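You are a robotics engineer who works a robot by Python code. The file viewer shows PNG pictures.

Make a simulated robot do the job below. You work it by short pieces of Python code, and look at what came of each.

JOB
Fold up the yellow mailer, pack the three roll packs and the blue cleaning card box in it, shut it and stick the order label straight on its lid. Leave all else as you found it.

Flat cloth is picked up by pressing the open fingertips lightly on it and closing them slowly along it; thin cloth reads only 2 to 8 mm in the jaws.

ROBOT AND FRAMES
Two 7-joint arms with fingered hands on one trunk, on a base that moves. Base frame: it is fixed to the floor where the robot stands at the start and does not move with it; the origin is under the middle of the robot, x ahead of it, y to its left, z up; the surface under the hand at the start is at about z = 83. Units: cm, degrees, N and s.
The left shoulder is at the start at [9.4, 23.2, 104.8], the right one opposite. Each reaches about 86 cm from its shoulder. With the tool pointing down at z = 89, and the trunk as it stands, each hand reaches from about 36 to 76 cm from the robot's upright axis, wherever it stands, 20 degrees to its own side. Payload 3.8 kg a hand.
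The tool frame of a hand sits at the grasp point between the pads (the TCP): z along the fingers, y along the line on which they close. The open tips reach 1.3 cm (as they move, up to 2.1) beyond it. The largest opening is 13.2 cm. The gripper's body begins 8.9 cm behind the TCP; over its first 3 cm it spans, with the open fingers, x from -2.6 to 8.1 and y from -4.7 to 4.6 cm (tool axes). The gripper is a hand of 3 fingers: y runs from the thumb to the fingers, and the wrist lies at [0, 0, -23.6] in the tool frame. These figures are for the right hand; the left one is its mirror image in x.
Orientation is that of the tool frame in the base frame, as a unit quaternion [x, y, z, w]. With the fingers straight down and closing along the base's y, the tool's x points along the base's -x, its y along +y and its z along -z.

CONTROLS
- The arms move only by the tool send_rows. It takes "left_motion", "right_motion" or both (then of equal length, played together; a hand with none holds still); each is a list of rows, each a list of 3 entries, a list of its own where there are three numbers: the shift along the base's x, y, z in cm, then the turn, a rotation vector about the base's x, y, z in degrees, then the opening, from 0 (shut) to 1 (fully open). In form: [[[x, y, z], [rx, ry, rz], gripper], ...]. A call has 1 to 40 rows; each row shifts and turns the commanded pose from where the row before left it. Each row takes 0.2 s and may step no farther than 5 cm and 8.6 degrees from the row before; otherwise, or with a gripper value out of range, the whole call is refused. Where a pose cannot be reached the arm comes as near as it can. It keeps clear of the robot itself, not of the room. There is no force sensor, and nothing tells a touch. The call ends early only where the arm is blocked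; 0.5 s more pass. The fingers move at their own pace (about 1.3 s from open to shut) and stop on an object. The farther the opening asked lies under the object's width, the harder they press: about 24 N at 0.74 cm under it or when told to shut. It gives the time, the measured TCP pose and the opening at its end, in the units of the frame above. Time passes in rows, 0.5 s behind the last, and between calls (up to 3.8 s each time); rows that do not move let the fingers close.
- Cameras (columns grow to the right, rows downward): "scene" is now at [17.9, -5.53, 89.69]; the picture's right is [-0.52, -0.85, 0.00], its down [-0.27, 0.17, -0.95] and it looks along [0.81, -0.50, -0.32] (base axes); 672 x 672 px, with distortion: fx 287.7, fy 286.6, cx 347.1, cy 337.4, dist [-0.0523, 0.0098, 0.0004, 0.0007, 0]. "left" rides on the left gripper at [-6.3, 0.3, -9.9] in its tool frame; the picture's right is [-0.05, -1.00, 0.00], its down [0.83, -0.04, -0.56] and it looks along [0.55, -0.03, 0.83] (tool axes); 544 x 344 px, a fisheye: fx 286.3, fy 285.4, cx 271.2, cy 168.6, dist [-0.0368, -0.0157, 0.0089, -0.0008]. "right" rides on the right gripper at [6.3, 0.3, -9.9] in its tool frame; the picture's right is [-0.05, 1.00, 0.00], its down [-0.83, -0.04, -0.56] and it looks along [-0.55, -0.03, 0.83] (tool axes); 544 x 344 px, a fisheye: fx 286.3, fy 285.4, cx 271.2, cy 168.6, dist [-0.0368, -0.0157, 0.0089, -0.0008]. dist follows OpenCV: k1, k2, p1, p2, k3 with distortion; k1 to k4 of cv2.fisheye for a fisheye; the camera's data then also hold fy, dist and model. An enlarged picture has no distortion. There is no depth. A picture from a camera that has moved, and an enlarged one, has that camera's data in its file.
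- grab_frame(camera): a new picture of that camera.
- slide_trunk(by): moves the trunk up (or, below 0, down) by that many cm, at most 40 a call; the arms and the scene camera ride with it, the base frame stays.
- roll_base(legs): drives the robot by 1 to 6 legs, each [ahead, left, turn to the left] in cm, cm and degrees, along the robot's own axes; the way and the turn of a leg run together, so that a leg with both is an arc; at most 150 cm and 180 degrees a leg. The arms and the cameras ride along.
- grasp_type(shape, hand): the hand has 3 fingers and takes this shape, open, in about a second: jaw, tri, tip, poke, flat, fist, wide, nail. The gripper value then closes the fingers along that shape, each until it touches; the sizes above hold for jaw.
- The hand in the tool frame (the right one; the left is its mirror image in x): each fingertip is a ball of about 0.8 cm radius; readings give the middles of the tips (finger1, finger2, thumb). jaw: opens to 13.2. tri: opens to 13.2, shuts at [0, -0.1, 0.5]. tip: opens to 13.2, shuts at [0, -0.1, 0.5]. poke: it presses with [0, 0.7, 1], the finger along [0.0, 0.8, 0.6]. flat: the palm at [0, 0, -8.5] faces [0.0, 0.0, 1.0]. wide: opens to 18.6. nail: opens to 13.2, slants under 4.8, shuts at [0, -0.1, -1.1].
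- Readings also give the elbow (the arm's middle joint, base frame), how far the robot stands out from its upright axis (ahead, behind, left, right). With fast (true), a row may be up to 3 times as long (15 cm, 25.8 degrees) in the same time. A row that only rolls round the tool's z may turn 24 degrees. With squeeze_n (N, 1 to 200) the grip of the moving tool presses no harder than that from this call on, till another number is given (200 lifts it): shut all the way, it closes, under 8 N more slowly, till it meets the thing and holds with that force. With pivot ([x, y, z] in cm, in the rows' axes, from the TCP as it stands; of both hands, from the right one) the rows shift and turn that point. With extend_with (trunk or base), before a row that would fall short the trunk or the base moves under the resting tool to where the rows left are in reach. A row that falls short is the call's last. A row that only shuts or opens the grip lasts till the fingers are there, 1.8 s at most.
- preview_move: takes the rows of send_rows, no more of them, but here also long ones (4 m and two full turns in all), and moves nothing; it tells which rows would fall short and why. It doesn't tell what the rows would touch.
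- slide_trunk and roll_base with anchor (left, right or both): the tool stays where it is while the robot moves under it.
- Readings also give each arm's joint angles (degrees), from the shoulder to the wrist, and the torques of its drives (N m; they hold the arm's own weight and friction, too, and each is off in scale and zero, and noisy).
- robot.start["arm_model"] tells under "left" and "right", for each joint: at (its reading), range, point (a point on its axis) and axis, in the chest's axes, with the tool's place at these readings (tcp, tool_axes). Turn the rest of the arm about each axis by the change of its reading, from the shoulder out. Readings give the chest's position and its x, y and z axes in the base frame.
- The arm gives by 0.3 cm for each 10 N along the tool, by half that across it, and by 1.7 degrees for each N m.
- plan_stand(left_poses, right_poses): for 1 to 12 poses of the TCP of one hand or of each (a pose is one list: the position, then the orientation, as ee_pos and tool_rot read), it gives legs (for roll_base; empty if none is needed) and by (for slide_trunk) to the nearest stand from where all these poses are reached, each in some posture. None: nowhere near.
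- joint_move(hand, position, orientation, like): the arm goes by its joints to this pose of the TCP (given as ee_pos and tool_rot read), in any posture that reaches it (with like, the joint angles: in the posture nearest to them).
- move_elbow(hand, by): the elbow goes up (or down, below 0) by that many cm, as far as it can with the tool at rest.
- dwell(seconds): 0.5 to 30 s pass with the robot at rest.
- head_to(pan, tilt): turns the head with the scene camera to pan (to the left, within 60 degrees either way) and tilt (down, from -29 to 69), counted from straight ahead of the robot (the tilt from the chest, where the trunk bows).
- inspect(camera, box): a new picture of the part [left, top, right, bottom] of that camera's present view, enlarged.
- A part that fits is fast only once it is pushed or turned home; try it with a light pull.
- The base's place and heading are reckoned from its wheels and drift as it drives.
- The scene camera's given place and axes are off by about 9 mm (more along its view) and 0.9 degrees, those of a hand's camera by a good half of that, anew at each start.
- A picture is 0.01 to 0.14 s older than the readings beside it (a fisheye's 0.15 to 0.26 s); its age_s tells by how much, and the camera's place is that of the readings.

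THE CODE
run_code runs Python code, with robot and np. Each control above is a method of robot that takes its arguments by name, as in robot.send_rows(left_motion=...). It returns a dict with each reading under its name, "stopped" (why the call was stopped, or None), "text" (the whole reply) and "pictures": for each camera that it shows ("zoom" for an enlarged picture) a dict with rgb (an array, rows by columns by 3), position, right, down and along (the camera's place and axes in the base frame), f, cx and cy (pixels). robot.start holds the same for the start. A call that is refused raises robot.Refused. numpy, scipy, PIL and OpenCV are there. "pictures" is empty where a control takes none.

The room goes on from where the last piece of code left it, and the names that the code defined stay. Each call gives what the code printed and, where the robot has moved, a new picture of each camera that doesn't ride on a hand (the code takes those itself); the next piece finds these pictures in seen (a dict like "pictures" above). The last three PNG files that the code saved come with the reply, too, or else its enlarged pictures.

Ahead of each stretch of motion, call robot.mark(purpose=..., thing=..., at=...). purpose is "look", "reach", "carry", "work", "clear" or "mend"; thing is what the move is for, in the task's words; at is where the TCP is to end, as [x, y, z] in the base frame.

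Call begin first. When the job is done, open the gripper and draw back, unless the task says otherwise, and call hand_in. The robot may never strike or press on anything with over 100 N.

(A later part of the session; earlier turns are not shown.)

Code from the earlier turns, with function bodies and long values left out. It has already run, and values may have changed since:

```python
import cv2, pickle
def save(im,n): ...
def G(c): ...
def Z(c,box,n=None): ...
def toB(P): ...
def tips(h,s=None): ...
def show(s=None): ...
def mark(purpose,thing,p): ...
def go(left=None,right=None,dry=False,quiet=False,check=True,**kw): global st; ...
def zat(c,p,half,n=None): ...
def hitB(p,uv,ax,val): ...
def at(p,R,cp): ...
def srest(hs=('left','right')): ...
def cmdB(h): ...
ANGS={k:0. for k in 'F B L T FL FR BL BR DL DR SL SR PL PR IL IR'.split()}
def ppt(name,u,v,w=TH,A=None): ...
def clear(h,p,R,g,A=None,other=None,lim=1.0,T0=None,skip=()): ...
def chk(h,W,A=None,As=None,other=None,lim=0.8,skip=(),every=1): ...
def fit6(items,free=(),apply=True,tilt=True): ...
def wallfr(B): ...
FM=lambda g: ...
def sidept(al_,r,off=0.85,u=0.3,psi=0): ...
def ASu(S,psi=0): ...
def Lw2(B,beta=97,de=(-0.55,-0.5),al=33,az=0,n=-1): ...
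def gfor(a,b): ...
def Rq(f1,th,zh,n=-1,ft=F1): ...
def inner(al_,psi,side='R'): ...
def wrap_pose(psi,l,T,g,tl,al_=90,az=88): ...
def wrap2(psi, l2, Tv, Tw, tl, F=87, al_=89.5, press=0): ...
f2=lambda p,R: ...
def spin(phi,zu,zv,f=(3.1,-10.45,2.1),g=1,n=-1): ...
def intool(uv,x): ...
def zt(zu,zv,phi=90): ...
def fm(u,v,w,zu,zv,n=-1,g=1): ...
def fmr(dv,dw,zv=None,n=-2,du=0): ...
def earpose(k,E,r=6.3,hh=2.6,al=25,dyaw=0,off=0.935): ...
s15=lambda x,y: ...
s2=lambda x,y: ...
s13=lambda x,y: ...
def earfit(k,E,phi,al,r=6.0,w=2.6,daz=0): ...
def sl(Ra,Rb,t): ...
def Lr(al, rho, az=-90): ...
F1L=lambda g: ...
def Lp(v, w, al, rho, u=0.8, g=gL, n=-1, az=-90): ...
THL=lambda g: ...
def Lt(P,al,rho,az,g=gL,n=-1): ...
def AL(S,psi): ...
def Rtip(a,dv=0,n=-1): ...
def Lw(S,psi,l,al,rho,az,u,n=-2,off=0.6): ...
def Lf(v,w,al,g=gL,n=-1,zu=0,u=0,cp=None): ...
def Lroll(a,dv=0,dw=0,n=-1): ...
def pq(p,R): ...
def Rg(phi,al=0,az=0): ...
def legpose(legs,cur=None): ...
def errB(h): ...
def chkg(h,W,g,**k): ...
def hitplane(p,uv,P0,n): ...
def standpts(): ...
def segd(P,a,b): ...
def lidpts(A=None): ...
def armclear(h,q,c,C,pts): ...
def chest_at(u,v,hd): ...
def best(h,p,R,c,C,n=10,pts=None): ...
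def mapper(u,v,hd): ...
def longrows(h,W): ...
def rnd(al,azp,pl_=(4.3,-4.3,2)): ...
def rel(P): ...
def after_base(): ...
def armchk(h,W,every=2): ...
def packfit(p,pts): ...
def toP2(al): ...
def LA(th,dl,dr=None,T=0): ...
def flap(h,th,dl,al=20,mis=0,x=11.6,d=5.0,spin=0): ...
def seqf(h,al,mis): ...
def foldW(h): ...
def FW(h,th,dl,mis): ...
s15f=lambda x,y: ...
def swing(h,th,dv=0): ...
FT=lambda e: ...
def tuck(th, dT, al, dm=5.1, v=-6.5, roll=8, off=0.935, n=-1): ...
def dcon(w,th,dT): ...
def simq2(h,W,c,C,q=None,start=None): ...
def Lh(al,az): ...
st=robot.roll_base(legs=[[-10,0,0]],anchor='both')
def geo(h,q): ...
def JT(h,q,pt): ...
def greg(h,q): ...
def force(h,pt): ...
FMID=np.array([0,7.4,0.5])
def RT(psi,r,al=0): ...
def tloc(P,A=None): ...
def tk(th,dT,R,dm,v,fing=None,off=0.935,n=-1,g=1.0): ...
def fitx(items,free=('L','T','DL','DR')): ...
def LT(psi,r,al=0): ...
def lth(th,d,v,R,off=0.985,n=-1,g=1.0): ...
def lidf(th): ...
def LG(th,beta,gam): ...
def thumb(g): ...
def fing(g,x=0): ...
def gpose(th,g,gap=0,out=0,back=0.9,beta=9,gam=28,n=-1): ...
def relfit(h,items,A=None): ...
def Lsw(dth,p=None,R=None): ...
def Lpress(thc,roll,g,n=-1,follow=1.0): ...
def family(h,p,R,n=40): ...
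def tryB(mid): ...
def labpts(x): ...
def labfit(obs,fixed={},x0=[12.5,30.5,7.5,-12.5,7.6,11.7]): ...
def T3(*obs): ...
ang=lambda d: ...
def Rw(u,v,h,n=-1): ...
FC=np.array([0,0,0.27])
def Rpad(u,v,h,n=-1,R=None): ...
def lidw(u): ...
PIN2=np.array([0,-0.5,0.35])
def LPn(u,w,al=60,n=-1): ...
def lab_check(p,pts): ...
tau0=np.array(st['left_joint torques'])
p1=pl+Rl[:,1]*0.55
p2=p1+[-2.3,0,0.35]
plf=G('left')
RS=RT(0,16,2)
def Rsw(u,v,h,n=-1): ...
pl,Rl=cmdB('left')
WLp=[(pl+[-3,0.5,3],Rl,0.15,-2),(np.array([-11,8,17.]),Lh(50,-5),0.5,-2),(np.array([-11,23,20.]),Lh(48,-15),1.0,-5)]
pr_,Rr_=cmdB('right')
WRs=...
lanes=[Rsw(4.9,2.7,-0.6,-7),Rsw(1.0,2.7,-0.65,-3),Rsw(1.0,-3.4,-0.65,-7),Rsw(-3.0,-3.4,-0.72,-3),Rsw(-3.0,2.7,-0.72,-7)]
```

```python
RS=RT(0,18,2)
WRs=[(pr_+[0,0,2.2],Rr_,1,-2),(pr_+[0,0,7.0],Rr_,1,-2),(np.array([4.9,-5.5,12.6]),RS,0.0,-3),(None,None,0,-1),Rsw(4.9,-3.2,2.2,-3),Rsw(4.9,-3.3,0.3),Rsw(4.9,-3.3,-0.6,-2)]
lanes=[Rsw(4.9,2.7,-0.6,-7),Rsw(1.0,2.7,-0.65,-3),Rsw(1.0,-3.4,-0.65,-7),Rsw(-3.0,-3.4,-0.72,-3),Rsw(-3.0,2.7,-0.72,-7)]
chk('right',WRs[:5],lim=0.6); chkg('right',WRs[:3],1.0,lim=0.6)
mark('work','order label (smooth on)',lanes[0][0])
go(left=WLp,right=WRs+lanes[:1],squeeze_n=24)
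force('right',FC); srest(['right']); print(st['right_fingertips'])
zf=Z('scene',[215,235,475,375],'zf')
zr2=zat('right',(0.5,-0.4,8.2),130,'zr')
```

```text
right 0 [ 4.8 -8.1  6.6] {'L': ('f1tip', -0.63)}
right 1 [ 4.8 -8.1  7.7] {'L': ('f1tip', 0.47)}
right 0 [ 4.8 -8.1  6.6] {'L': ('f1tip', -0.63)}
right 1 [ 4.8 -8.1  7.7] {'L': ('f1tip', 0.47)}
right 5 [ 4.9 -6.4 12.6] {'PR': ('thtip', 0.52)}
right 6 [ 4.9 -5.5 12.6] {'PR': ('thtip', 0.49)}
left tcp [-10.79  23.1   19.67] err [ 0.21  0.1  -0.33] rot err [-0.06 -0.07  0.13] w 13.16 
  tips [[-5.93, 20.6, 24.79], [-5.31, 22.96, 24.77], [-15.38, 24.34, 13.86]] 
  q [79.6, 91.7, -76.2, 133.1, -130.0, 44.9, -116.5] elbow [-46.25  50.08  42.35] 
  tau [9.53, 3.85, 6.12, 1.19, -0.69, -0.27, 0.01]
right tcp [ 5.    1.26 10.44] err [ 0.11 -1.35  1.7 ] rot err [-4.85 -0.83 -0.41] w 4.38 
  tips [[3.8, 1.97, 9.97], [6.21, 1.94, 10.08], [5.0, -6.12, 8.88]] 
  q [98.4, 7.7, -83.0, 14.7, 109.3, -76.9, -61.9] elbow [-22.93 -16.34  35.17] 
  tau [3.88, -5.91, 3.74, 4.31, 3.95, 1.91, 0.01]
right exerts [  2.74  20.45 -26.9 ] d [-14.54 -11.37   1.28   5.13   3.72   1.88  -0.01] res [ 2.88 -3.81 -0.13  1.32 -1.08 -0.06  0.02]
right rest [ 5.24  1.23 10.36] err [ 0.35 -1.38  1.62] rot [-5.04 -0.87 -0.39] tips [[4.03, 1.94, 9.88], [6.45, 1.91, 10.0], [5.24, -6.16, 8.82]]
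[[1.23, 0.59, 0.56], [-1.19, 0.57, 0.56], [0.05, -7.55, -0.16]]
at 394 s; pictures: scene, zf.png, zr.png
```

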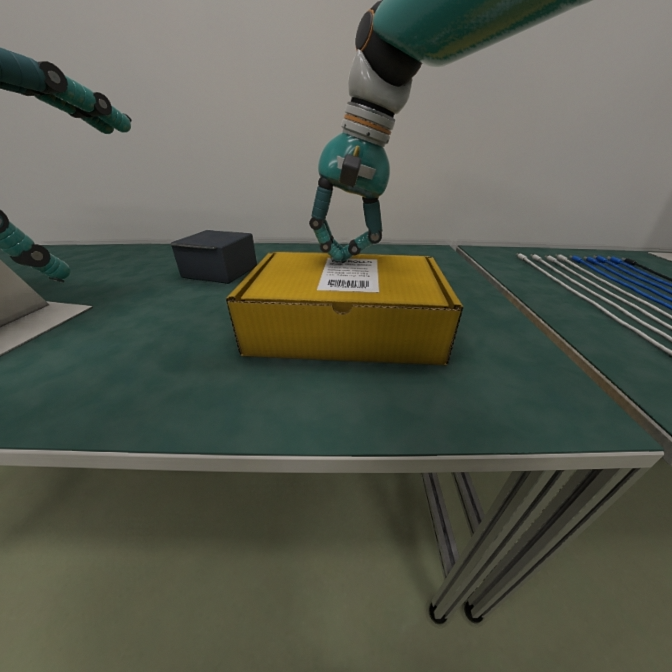

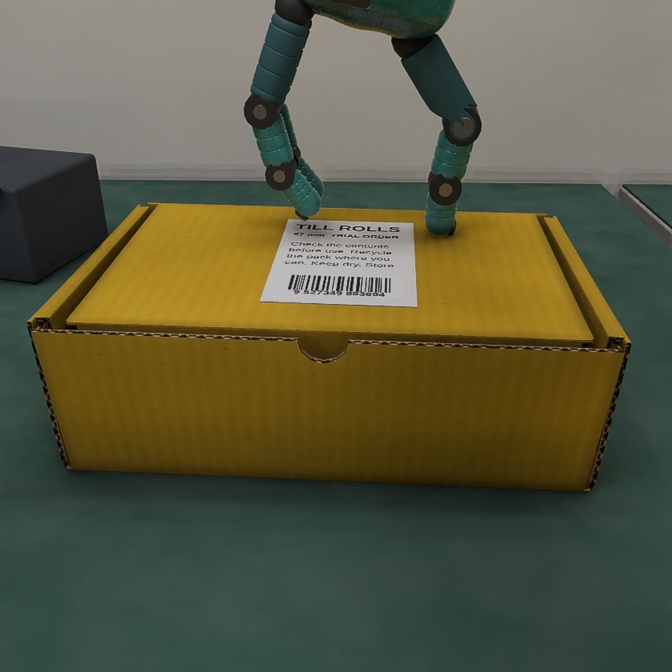

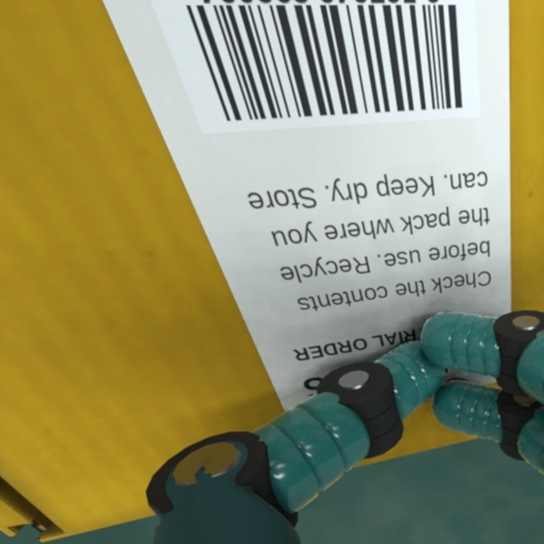

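```python
st=robot.dwell(seconds=0.5); show(); force('right',FC); print(st['right_fingertips'])
zf=Z('scene',[215,235,475,375],'zf')
zs3=Z('scene',[305,225,395,315],'zs3')
zl=zat('left',(0,0,6),110,'zl')
```

```text
left tcp [-10.67  23.15  19.74] err [ 0.33  0.15 -0.26] rot err [-0.09 -0.11  0.18] w 13.16 
  tips [[-5.8, 20.65, 24.86], [-5.19, 23.01, 24.85], [-15.25, 24.38, 13.92]] 
  q [79.6, 91.7, -76.2, 133.2, -130.1, 45.0, -116.3] elbow [-46.25  50.08  42.35] 
  tau [10.14, 3.85, 5.97, 1.0, -0.65, -0.34, -0.04]
right tcp [4.91 2.28 9.5 ] err [ 0.02 -0.33  0.76] rot err [-0.04 -0.01 -0.14] w 1.12 
  tips [[3.78, 1.25, 9.29], [6.14, 1.28, 9.43], [4.96, 0.7, 9.05]] 
  q [96.5, 9.2, -80.9, 16.8, 111.3, -74.1, -63.0] elbow [-23.   -17.21  34.25] 
  tau [11.25, 0.88, 1.3, 0.24, 0.1, 0.46, -0.19]
right exerts [  2.53   4.58 -14.22] d [-7.26 -4.42 -1.41  0.82 -0.19  0.41 -0.22] res [ 0.03  0.31  0.05  0.39 -0.06  0.01  0.22]
[[1.13, -1.04, -0.16], [-1.23, -0.99, -0.2], [-0.04, -1.64, -0.06]]
at 398 s; pictures: scene, zf.png, zs3.png, zl.png
```

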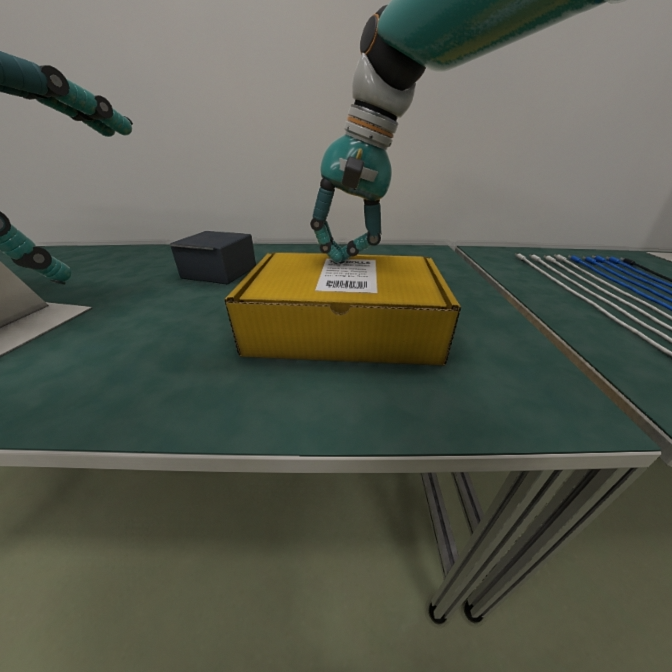

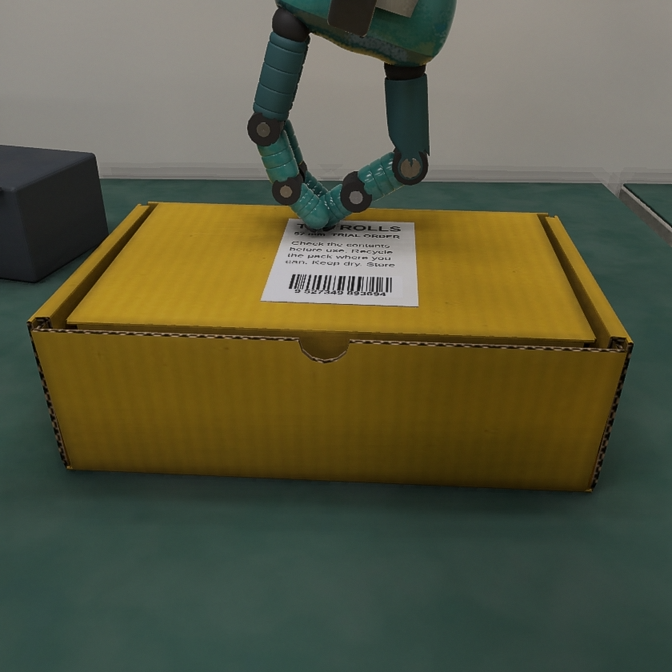

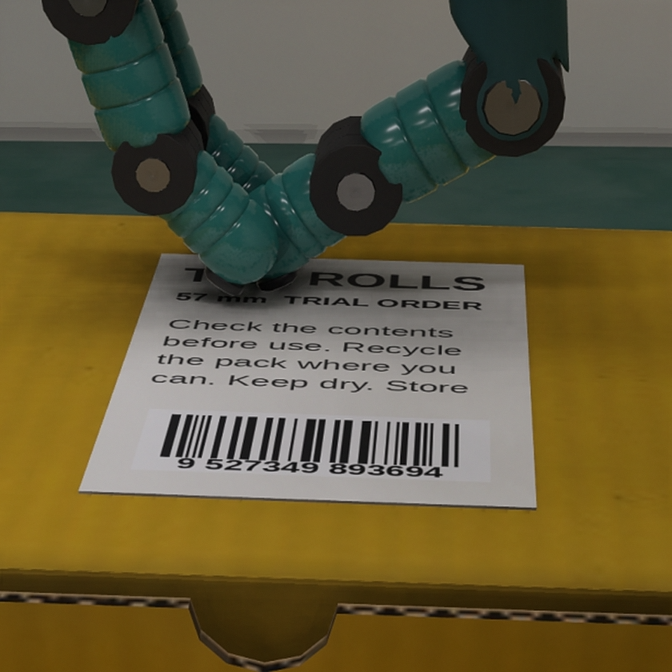

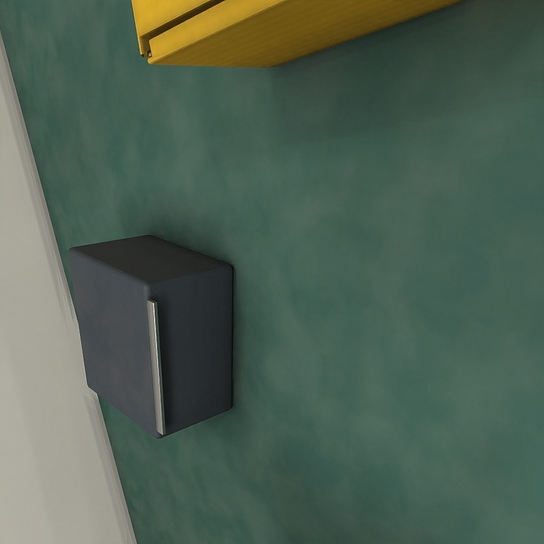

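```python
THC=np.array(st['right_fingertips'][2]); RS=RT(0,17,10)
def Rth(u,v,n=-1,d=0.65): return (at((u,v,np.interp(u,[-4.2,5.0],[8.7,9.05])-d),RS,THC),RS,0,n)
L1=[Rth(6.0,2.7,-3),Rth(-4.1,2.7,-8),Rth(-4.1,0.5,-2),Rth(6.0,0.5,-8)]
go(right=L1,dry=True); armchk('right',L1,4)
mark('work','order label (smooth on)',L1[-1][0])
go(right=L1)
force('right',THC); srest(['right']); print(st['right_fingertips'])
zf=Z('scene',[215,235,475,375],'zf')
zs3=Z('scene',[305,225,395,315],'zs3')
```

```text
21 rows; every row is in reach
0 [ 96.  10. -82.  22. 110. -70. -60.] [-23. -18.  34.] stand [43.8 35.6] lid [17.6  0.1] 0.0
4 [ 96.  21. -87.  48. 103. -60. -43.] [-22. -23.  36.] stand [42.1 34.3] lid [17.6  1. ] 0.0
8 [ 98.  28. -91.  69.  99. -56. -28.] [-21. -27.  38.] stand [42.2 34.1] lid [17.4  0.4] 0.0
12 [ 98.  34. -92.  80.  96. -54. -22.] [-22. -30.  39.] stand [44.6 36.3] lid [17.1  0.4] 0.0
16 [ 97.  29. -89.  64. 101. -57. -35.] [-21. -28.  37.] stand [44.3 36.3] lid [17.3  1.2] 0.0
20 [ 96.  19. -86.  39. 106. -62. -51.] [-22. -23.  35.] stand [44.5 36.7] lid [17.5 -0.2] 0.0
left tcp [-10.81  23.25  19.67] err [ 0.19  0.25 -0.33] rot err [-0.09 -0.11  0.18] w 13.16 
  tips [[-5.95, 20.75, 24.79], [-5.34, 23.11, 24.78], [-15.4, 24.48, 13.85]] 
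  q [79.6, 91.7, -76.2, 133.2, -130.1, 45.0, -116.3] elbow [-46.25  50.08  42.35] 
  tau [10.03, 4.39, 6.23, 1.26, -0.65, -0.45, -0.06]
right tcp [5.32 2.65 9.49] err [-0.56  0.57  0.68] rot err [0.67 0.56 0.32] w 0.78 
  tips [[4.23, 2.03, 8.97], [6.66, 1.66, 9.41], [5.41, 1.16, 9.19]] 
  q [96.3, 19.5, -85.8, 40.6, 107.1, -62.6, -50.7] elbow [-21.44 -22.88  35.9 ] 
  tau [9.45, 9.12, -0.75, -4.54, -2.8, 0.17, -0.33]
right exerts [ 10.96  -5.79 -15.84] d [-9.01  3.82 -5.27 -3.65 -3.01 -0.   -0.36] res [ 0.16  0.56 -0.49 -0.11  0.22  0.08  0.22]
right rest [5.5  2.55 9.55] err [-0.39  0.47  0.74] rot [0.52 0.58 0.36] tips [[4.4, 1.93, 9.03], [6.84, 1.56, 9.48], [5.59, 1.05, 9.26]]
[[1.17, -0.69, 0.13], [-1.3, -1.04, -0.02], [-0.03, -1.52, -0.16]]
at 405 s; pictures: scene, zf.png, zs3.png
```

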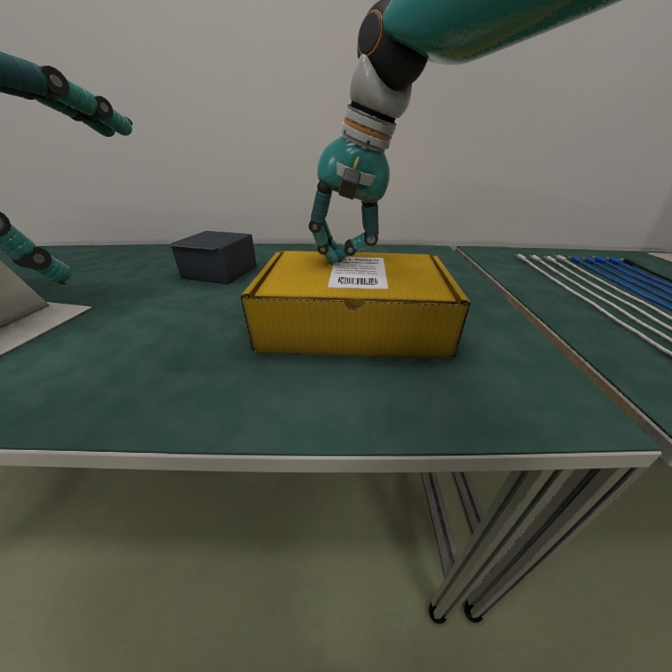

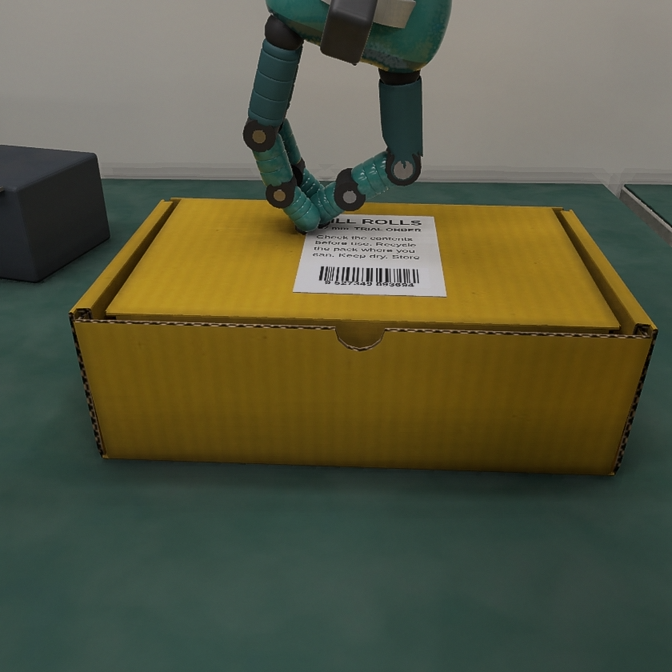

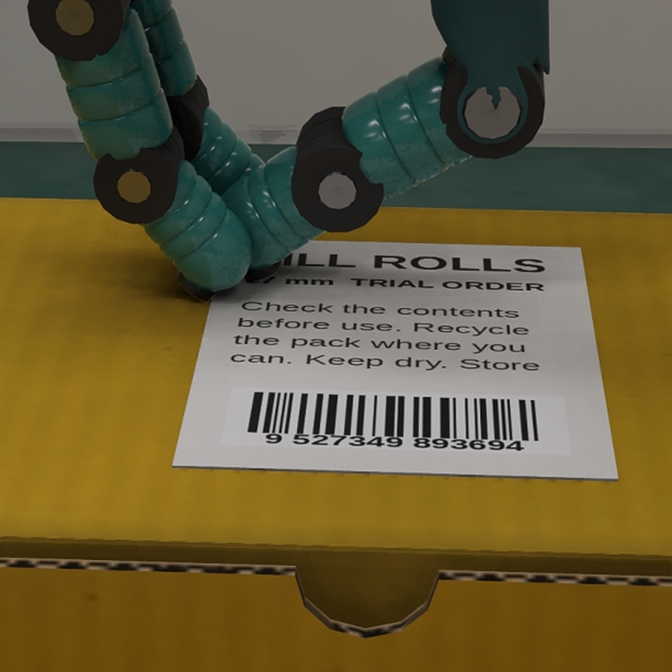

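```python
items=[(zf,(76,320),'F',-16.5,12.8,0.135),(zf,(651,338),'F',-16.5,-12.8,0.135),(zf,(108,456),'F',-8.42,12.8,0),(zf,(610,472),'F',-8.42,-12.8,0),(zf,(360,350),'F',-15.45,0,0.135),
(zf,(105,312),'L',33.05,12.05,0.05),(zf,(620,326),'L',33.05,-12.05,0.05),(zf,(172,197),'B',16.5,12.8,0.135),(zf,(567,207),'B',16.5,-12.8,0.135)]
tp=tips('right')[2]
fit6(items,free=('L',),apply=True,tilt=False); print(ppt('L',33.05,0,0),ppt('L',16.5,0,0))
for nm,uv,w in(('NL',(172,466),7.95),('NR',(618,478),7.95),('FR',(581,247),8.2)): print(nm,hitB(zs3,uv,2,w))
print('thumb now',toB(tp), cmdB('right'))
```

```text
d pose [ 1.18 -1.28  0.76] lift,roll,pitch [ 0. -0. -0.] {'L': 96.1} 
 res [0.06 0.03 0.06 0.15 0.1  0.06 0.11 0.11 0.22]
[-7.49  0.    7.87] [9.05 0.   8.32]
NL [[-4.91  3.47  7.95]]
NR [[-4.83 -4.16  7.95]]
FR [[ 6.88 -4.23  8.2 ]]
thumb now [4.26 2.38 9.19] (array([4.75, 3.3 , 8.81]), array([[-0.98, -0.04,  0.17],
       [ 0.01,  0.96,  0.29],
       [-0.17,  0.29, -0.94]]))
at 405 s; pictures: none, as the robot has not moved
```

```python
RS=RT(0,17,5); THC=np.array([0,-1.4,-0.1])
pr_,Rr_=cmdB('right')
W=[(pr_+[-0.4,0.45,1.6],Rr_,0,-2)]
spots=[(1.5,2.4),(-2.9,2.4),(-2.9,-0.35),(1.5,-0.35),(5.9,-3.1),(1.5,-3.1),(-2.9,-3.1)]
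def spot(u,v): return [Rth(u,v,-2,d=-0.8),Rth(u,v,-1,d=0.72),(None,None,0,-2),Rth(u,v,-1,d=-0.8)]
W1=W+sum([spot(*s) for s in spots[:2]],[])[:-1]
mark('work','order label (press on)',W1[-2][0])
go(right=W1)
force('right',THC); srest(['right']); print(st['right_fingertips'])
zs3=Z('scene',[310,225,400,315],'zs3')
```

```text
left tcp [-11.51  24.73  19.55] err [ 0.35  0.29 -0.45] rot err [-0.06 -0.07  0.13] w 13.16 
  tips [[-6.68, 22.15, 24.67], [-6.03, 24.51, 24.65], [-16.08, 26.02, 13.74]] 
  q [79.5, 91.7, -76.2, 133.2, -130.0, 44.9, -116.4] elbow [-46.75  51.99  42.35] 
  tau [10.6, 4.22, 6.06, 0.89, -0.63, -0.32, -0.01]
right tcp [-3.2   3.95  9.17] err [-0.27  0.18  0.83] rot err [ 0.73 -0.2   0.11] w 0.02 
  tips [[-4.36, 4.1, 8.79], [-1.96, 4.02, 9.0], [-3.2, 3.8, 9.02]] 
  q [97.5, 29.8, -89.6, 67.0, 105.8, -58.8, -34.6] elbow [-22.5  -26.34  38.  ] 
  tau [9.97, 4.36, 1.03, -0.82, -0.4, -1.16, -0.23]
right exerts [  0.05  -2.93 -12.09] d [-7.48 -0.72 -4.69  0.13 -0.55 -1.34 -0.26] res [ 0.43  0.26 -0.35  0.1   0.05  0.07  0.27]
right rest [-2.89  3.97  9.14] err [0.04 0.21 0.8 ] rot [ 0.81 -0.11  0.06] tips [[-4.05, 4.13, 8.76], [-1.65, 4.04, 8.97], [-2.88, 3.82, 8.99]]
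[[1.19, 0.06, 0.31], [-1.22, -0.02, 0.29], [0.01, -0.19, 0.1]]
at 408 s; pictures: scene, zs3.png
```

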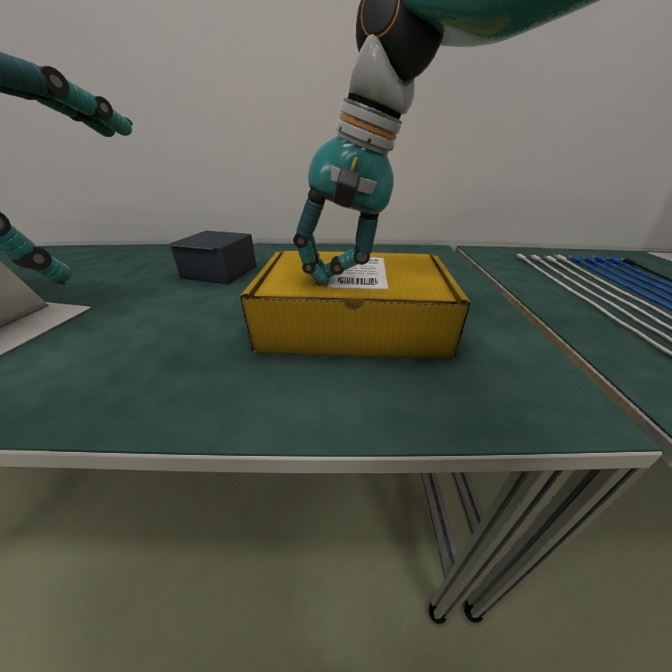

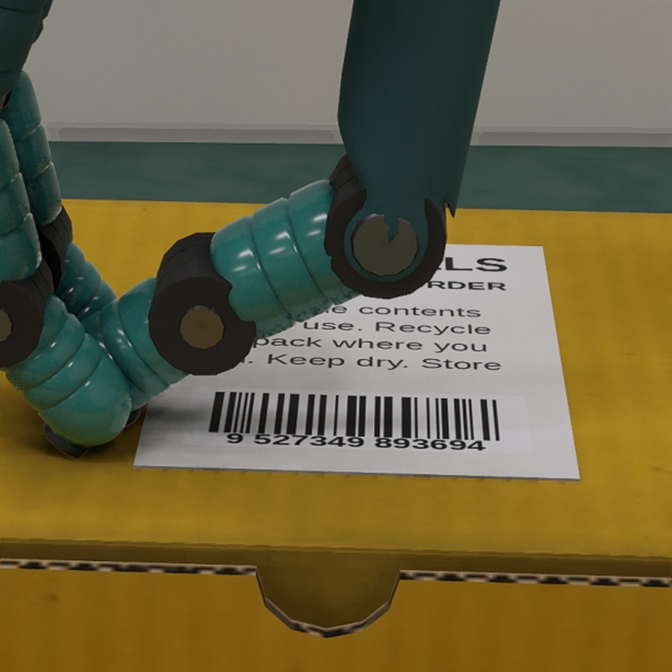

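```python
THC=np.array([0,-0.1,0.2])
def spot(u,v,n=-2): return [Rth(u,v-0.4,n,d=-0.8),Rth(u,v-0.4,-1,d=0.65),(None,None,0,-2),Rth(u,v-0.4,-1,d=-0.8)]
pr_,Rr_=cmdB('right')
spots=[(-2.9,2.4),(1.3,2.4),(1.3,-0.35),(-2.9,-0.35),(-2.9,-3.1),(1.3,-3.1),(5.3,-3.1)]
W=[(pr_+[0,0,1.45],Rr_,0,-1)]+spot(*spots[0],n=-1)+spot(*spots[1])[:-1]
mark('mend','order label (press on)',W[-2][0])
go(right=W,quiet=True); force('right',THC); print(np.round(toB(tips('right')),1).tolist())
zs3=Z('scene',[310,225,400,315],'zs3')
```

```text
right exerts [  3.54  -0.44 -15.15] d [-8.49 -0.9  -4.44 -0.15 -1.24 -0.42 -0.3 ] res [ 0.27 -0.12 -0.28 -0.24  0.1   0.01  0.3 ]
[[0.1, 2.5, 8.9], [2.6, 2.5, 9.0], [1.3, 2.3, 9.0]]
at 410 s; pictures: scene, zs3.png
```

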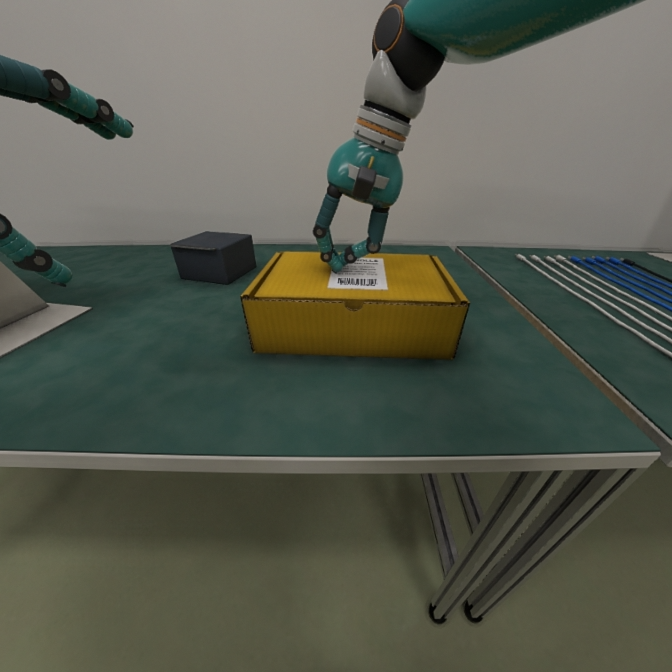

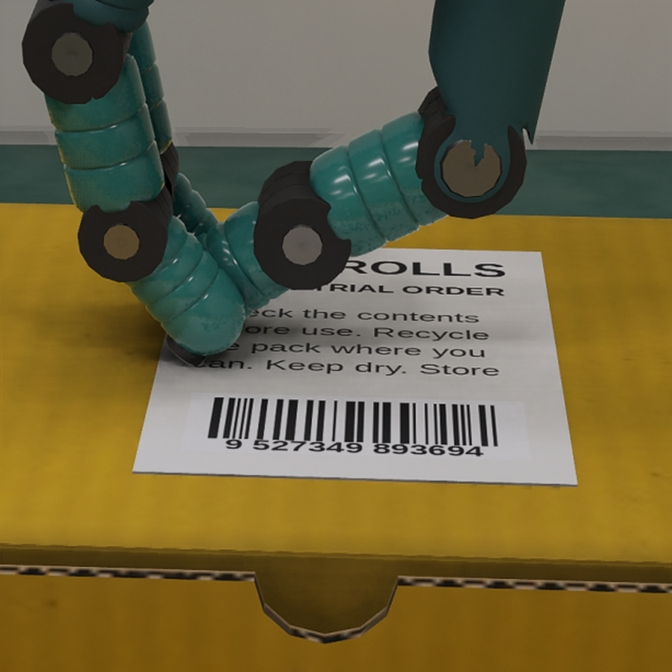

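```python
W=[spot(*spots[1])[-1]]+sum([spot(*s) for s in spots[2:]],[])
mark('work','order label (press on)',W[-3][0])
go(right=W,quiet=True)
Rend=RT(0,14,14); pend=np.array([-4,-19,23.])
Wout=[(W[-1][0]+[-1,-2,5],RS,0,-2),(pend,Rend,1.0,-5),(None,None,1.0,-1)]
mark('clear','yellow mailer',pend)
go(right=Wout)
zf=Z('scene',[230,230,490,370],'zf')
zs3=Z('scene',[315,232,400,302],'zs3')
zr2=zat('right',(0,0,7),125,'zr')
```

```text
left tcp [-11.59  24.72  19.71] err [ 0.27  0.28 -0.29] rot err [-0.03 -0.1   0.04] w 13.16 
  tips [[-6.76, 22.14, 24.83], [-6.11, 24.49, 24.81], [-16.15, 26.03, 13.89]] 
  q [79.7, 91.8, -76.1, 133.3, -130.0, 44.9, -116.4] elbow [-46.95  51.41  42.31] 
  tau [10.38, 4.49, 5.95, 1.02, -0.68, -0.3, -0.02]
right tcp [ -4.04 -19.1   23.01] err [-0.04 -0.1   0.01] rot err [-0.03  0.12  0.16] w 11.74 
  tips [[-5.48, -12.2, 23.72], [-3.12, -12.27, 24.31], [-3.51, -26.14, 20.89]] 
  q [103.7, 69.8, -86.4, 95.2, 106.0, -66.6, -42.9] elbow [-31.14 -45.3   46.18] 
  tau [13.32, 2.84, 6.07, -2.17, 0.04, 0.29, -0.23]
at 420 s; pictures: scene, zf.png, zs3.png, zr.png
```

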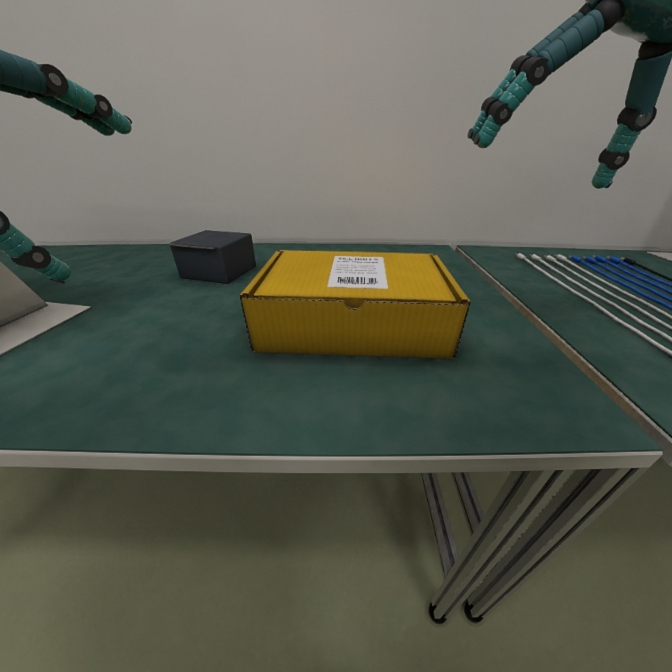

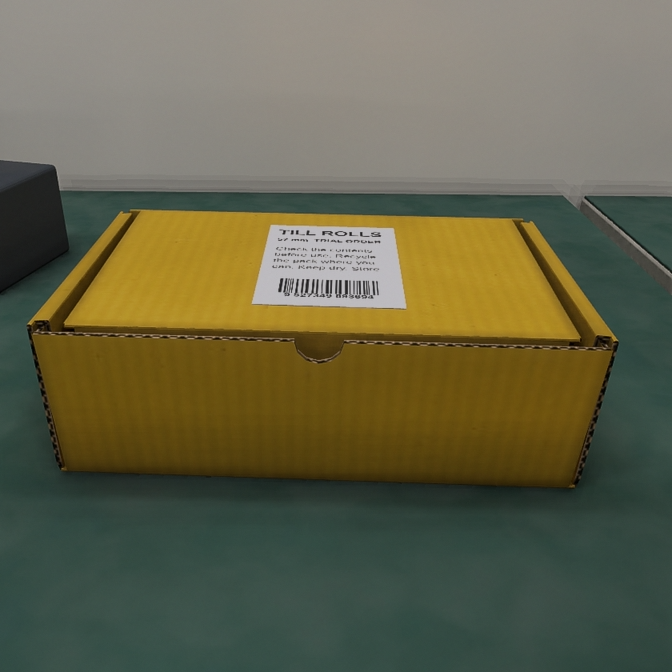

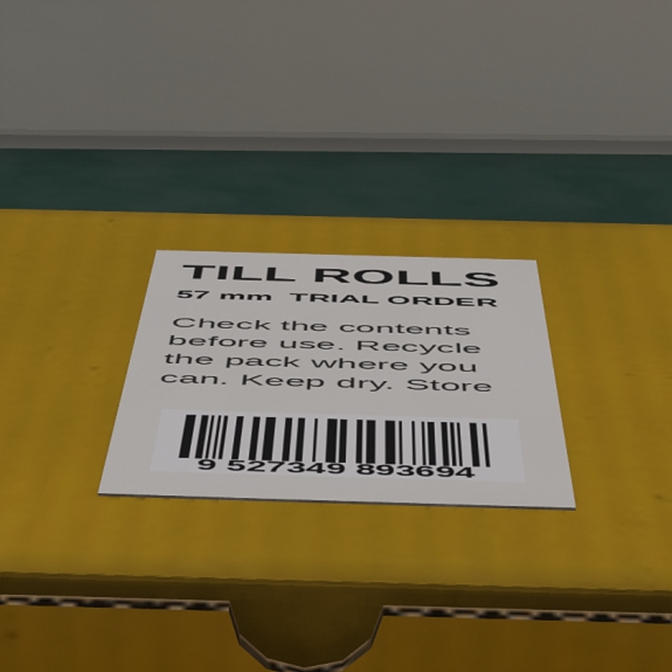

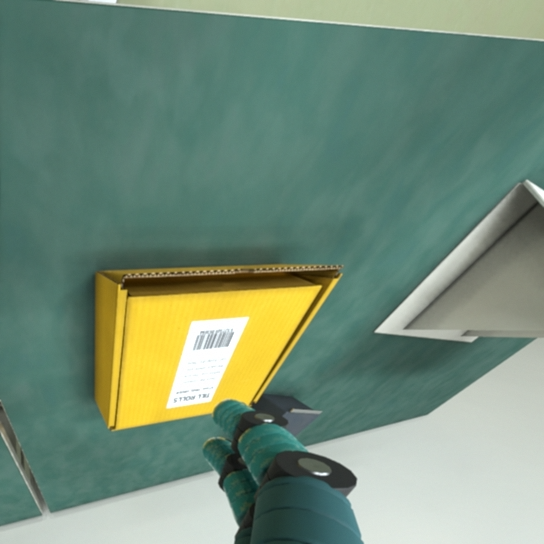

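```python
items=[(zf,(35,331),'F',-16.5,12.8,0.135),(zf,(611,349),'F',-16.5,-12.8,0.135),(zf,(66,469),'F',-8.42,12.8,0),(zf,(568,486),'F',-8.42,-12.8,0),(zf,(319,361),'F',-15.45,0,0.135),
(zf,(63,323),'L',33.05,12.05,0.05),(zf,(580,338),'L',33.05,-12.05,0.05),(zf,(131,209),'B',16.5,12.8,0.135),(zf,(525,219),'B',16.5,-12.8,0.135),
(zr2,(129,296),'L',33.05,-12.05,0.05),(zr2,(322,286),'L',33.05,12.05,0.05),(zr2,(111,430),'B',16.5,-12.8,0.1),(zr2,(123,277),'F',-16.5,-12.8,0.135),(zr2,(341,267),'F',-16.5,12.8,0.135)]
fit6(items,free=('L','B','F'),apply=True,tilt=False); print('lid elevation',180-ANGS['B']-ANGS['L'],ppt('L',33.05,0,0),ppt('L',16.5,0,0))
Cn=[hitB(zs3,uv,2,w)[0] for uv,w in(((99,493),7.97),((575,507),7.97),((537,260),8.27),((156,250),8.27))]
print(np.round(Cn,2)); ax=(Cn[2]+Cn[3]-Cn[0]-Cn[1])/2; print('heading',np.degrees(np.arctan2(ax[1],ax[0])),'centre',np.mean(Cn,0))
zat('right',(0,-6,7),62,'zr'); zat('right',(0,8,7),55,'zr1')
save(cv2.resize(G('left')['rgb'],None,fx=2,fy=2,interpolation=cv2.INTER_CUBIC),'l')
a=G('scene'); print('stand foot',hitB(a,(91,305.5),2,0.2))
```

```text
d pose [ 0.06 -0.01  0.06] lift,roll,pitch [-0. -0. -0.] {'L': 95.9, 'B': 85.6, 'F': 84.8} 
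 res [0.03 0.01 0.1  0.02 0.06 0.03 0.1  0.1  0.13 0.12 0.07 0.03 0.1  0.21]
lid elevation -1.5695778439170311 [-7.51  0.    7.87] [9.03 0.   8.33]
[[-4.98  3.43  7.97]
 [-4.97 -4.16  7.97]
 [ 6.53 -4.25  8.27]
 [ 6.52  3.42  8.27]]
heading -0.2535845151385108 centre [ 0.78 -0.39  8.12]
stand foot [[ 2.58 45.59  0.2 ]]
at 420 s; pictures: zr.png, zr1.png, l.png
```

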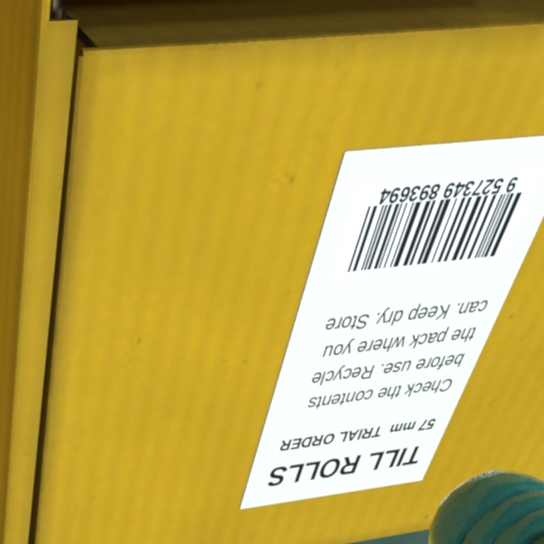

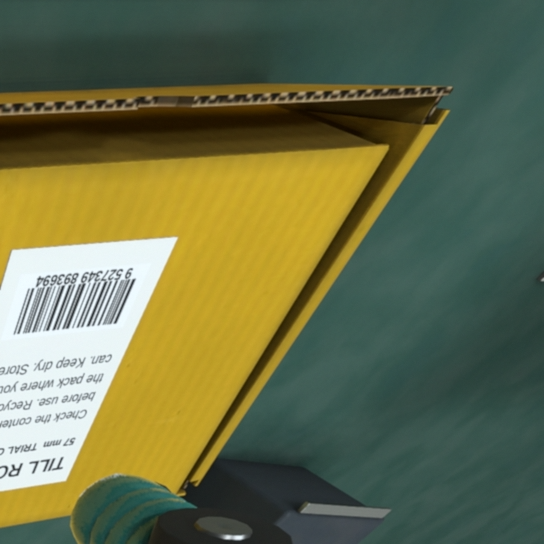

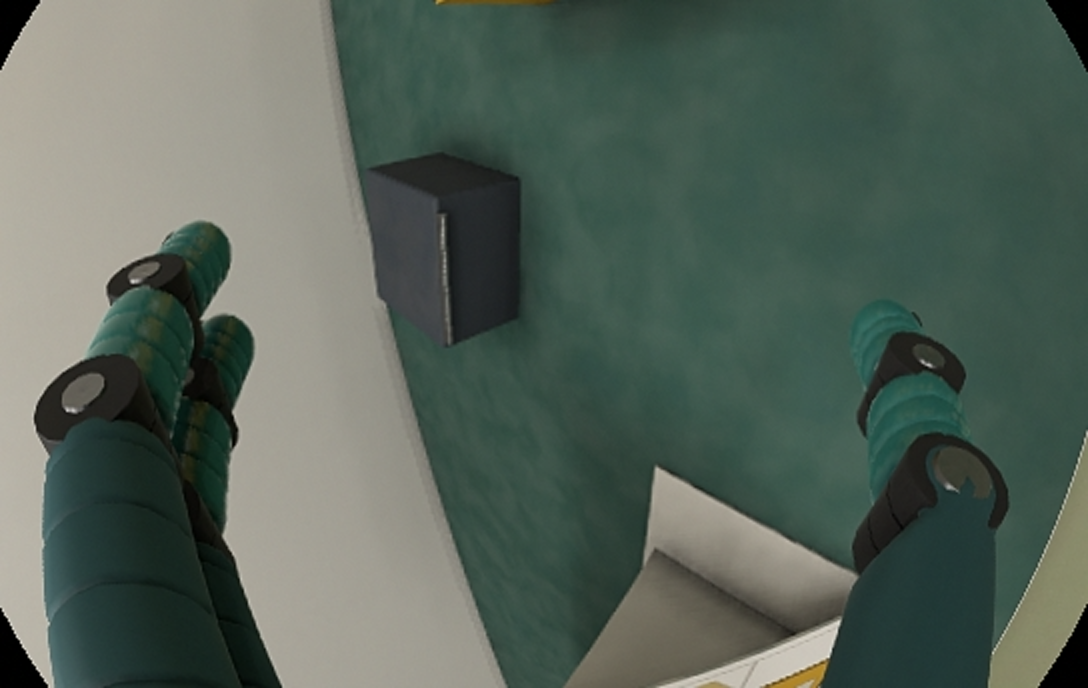

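Request:
hand_in()

```text
Handed in.
```

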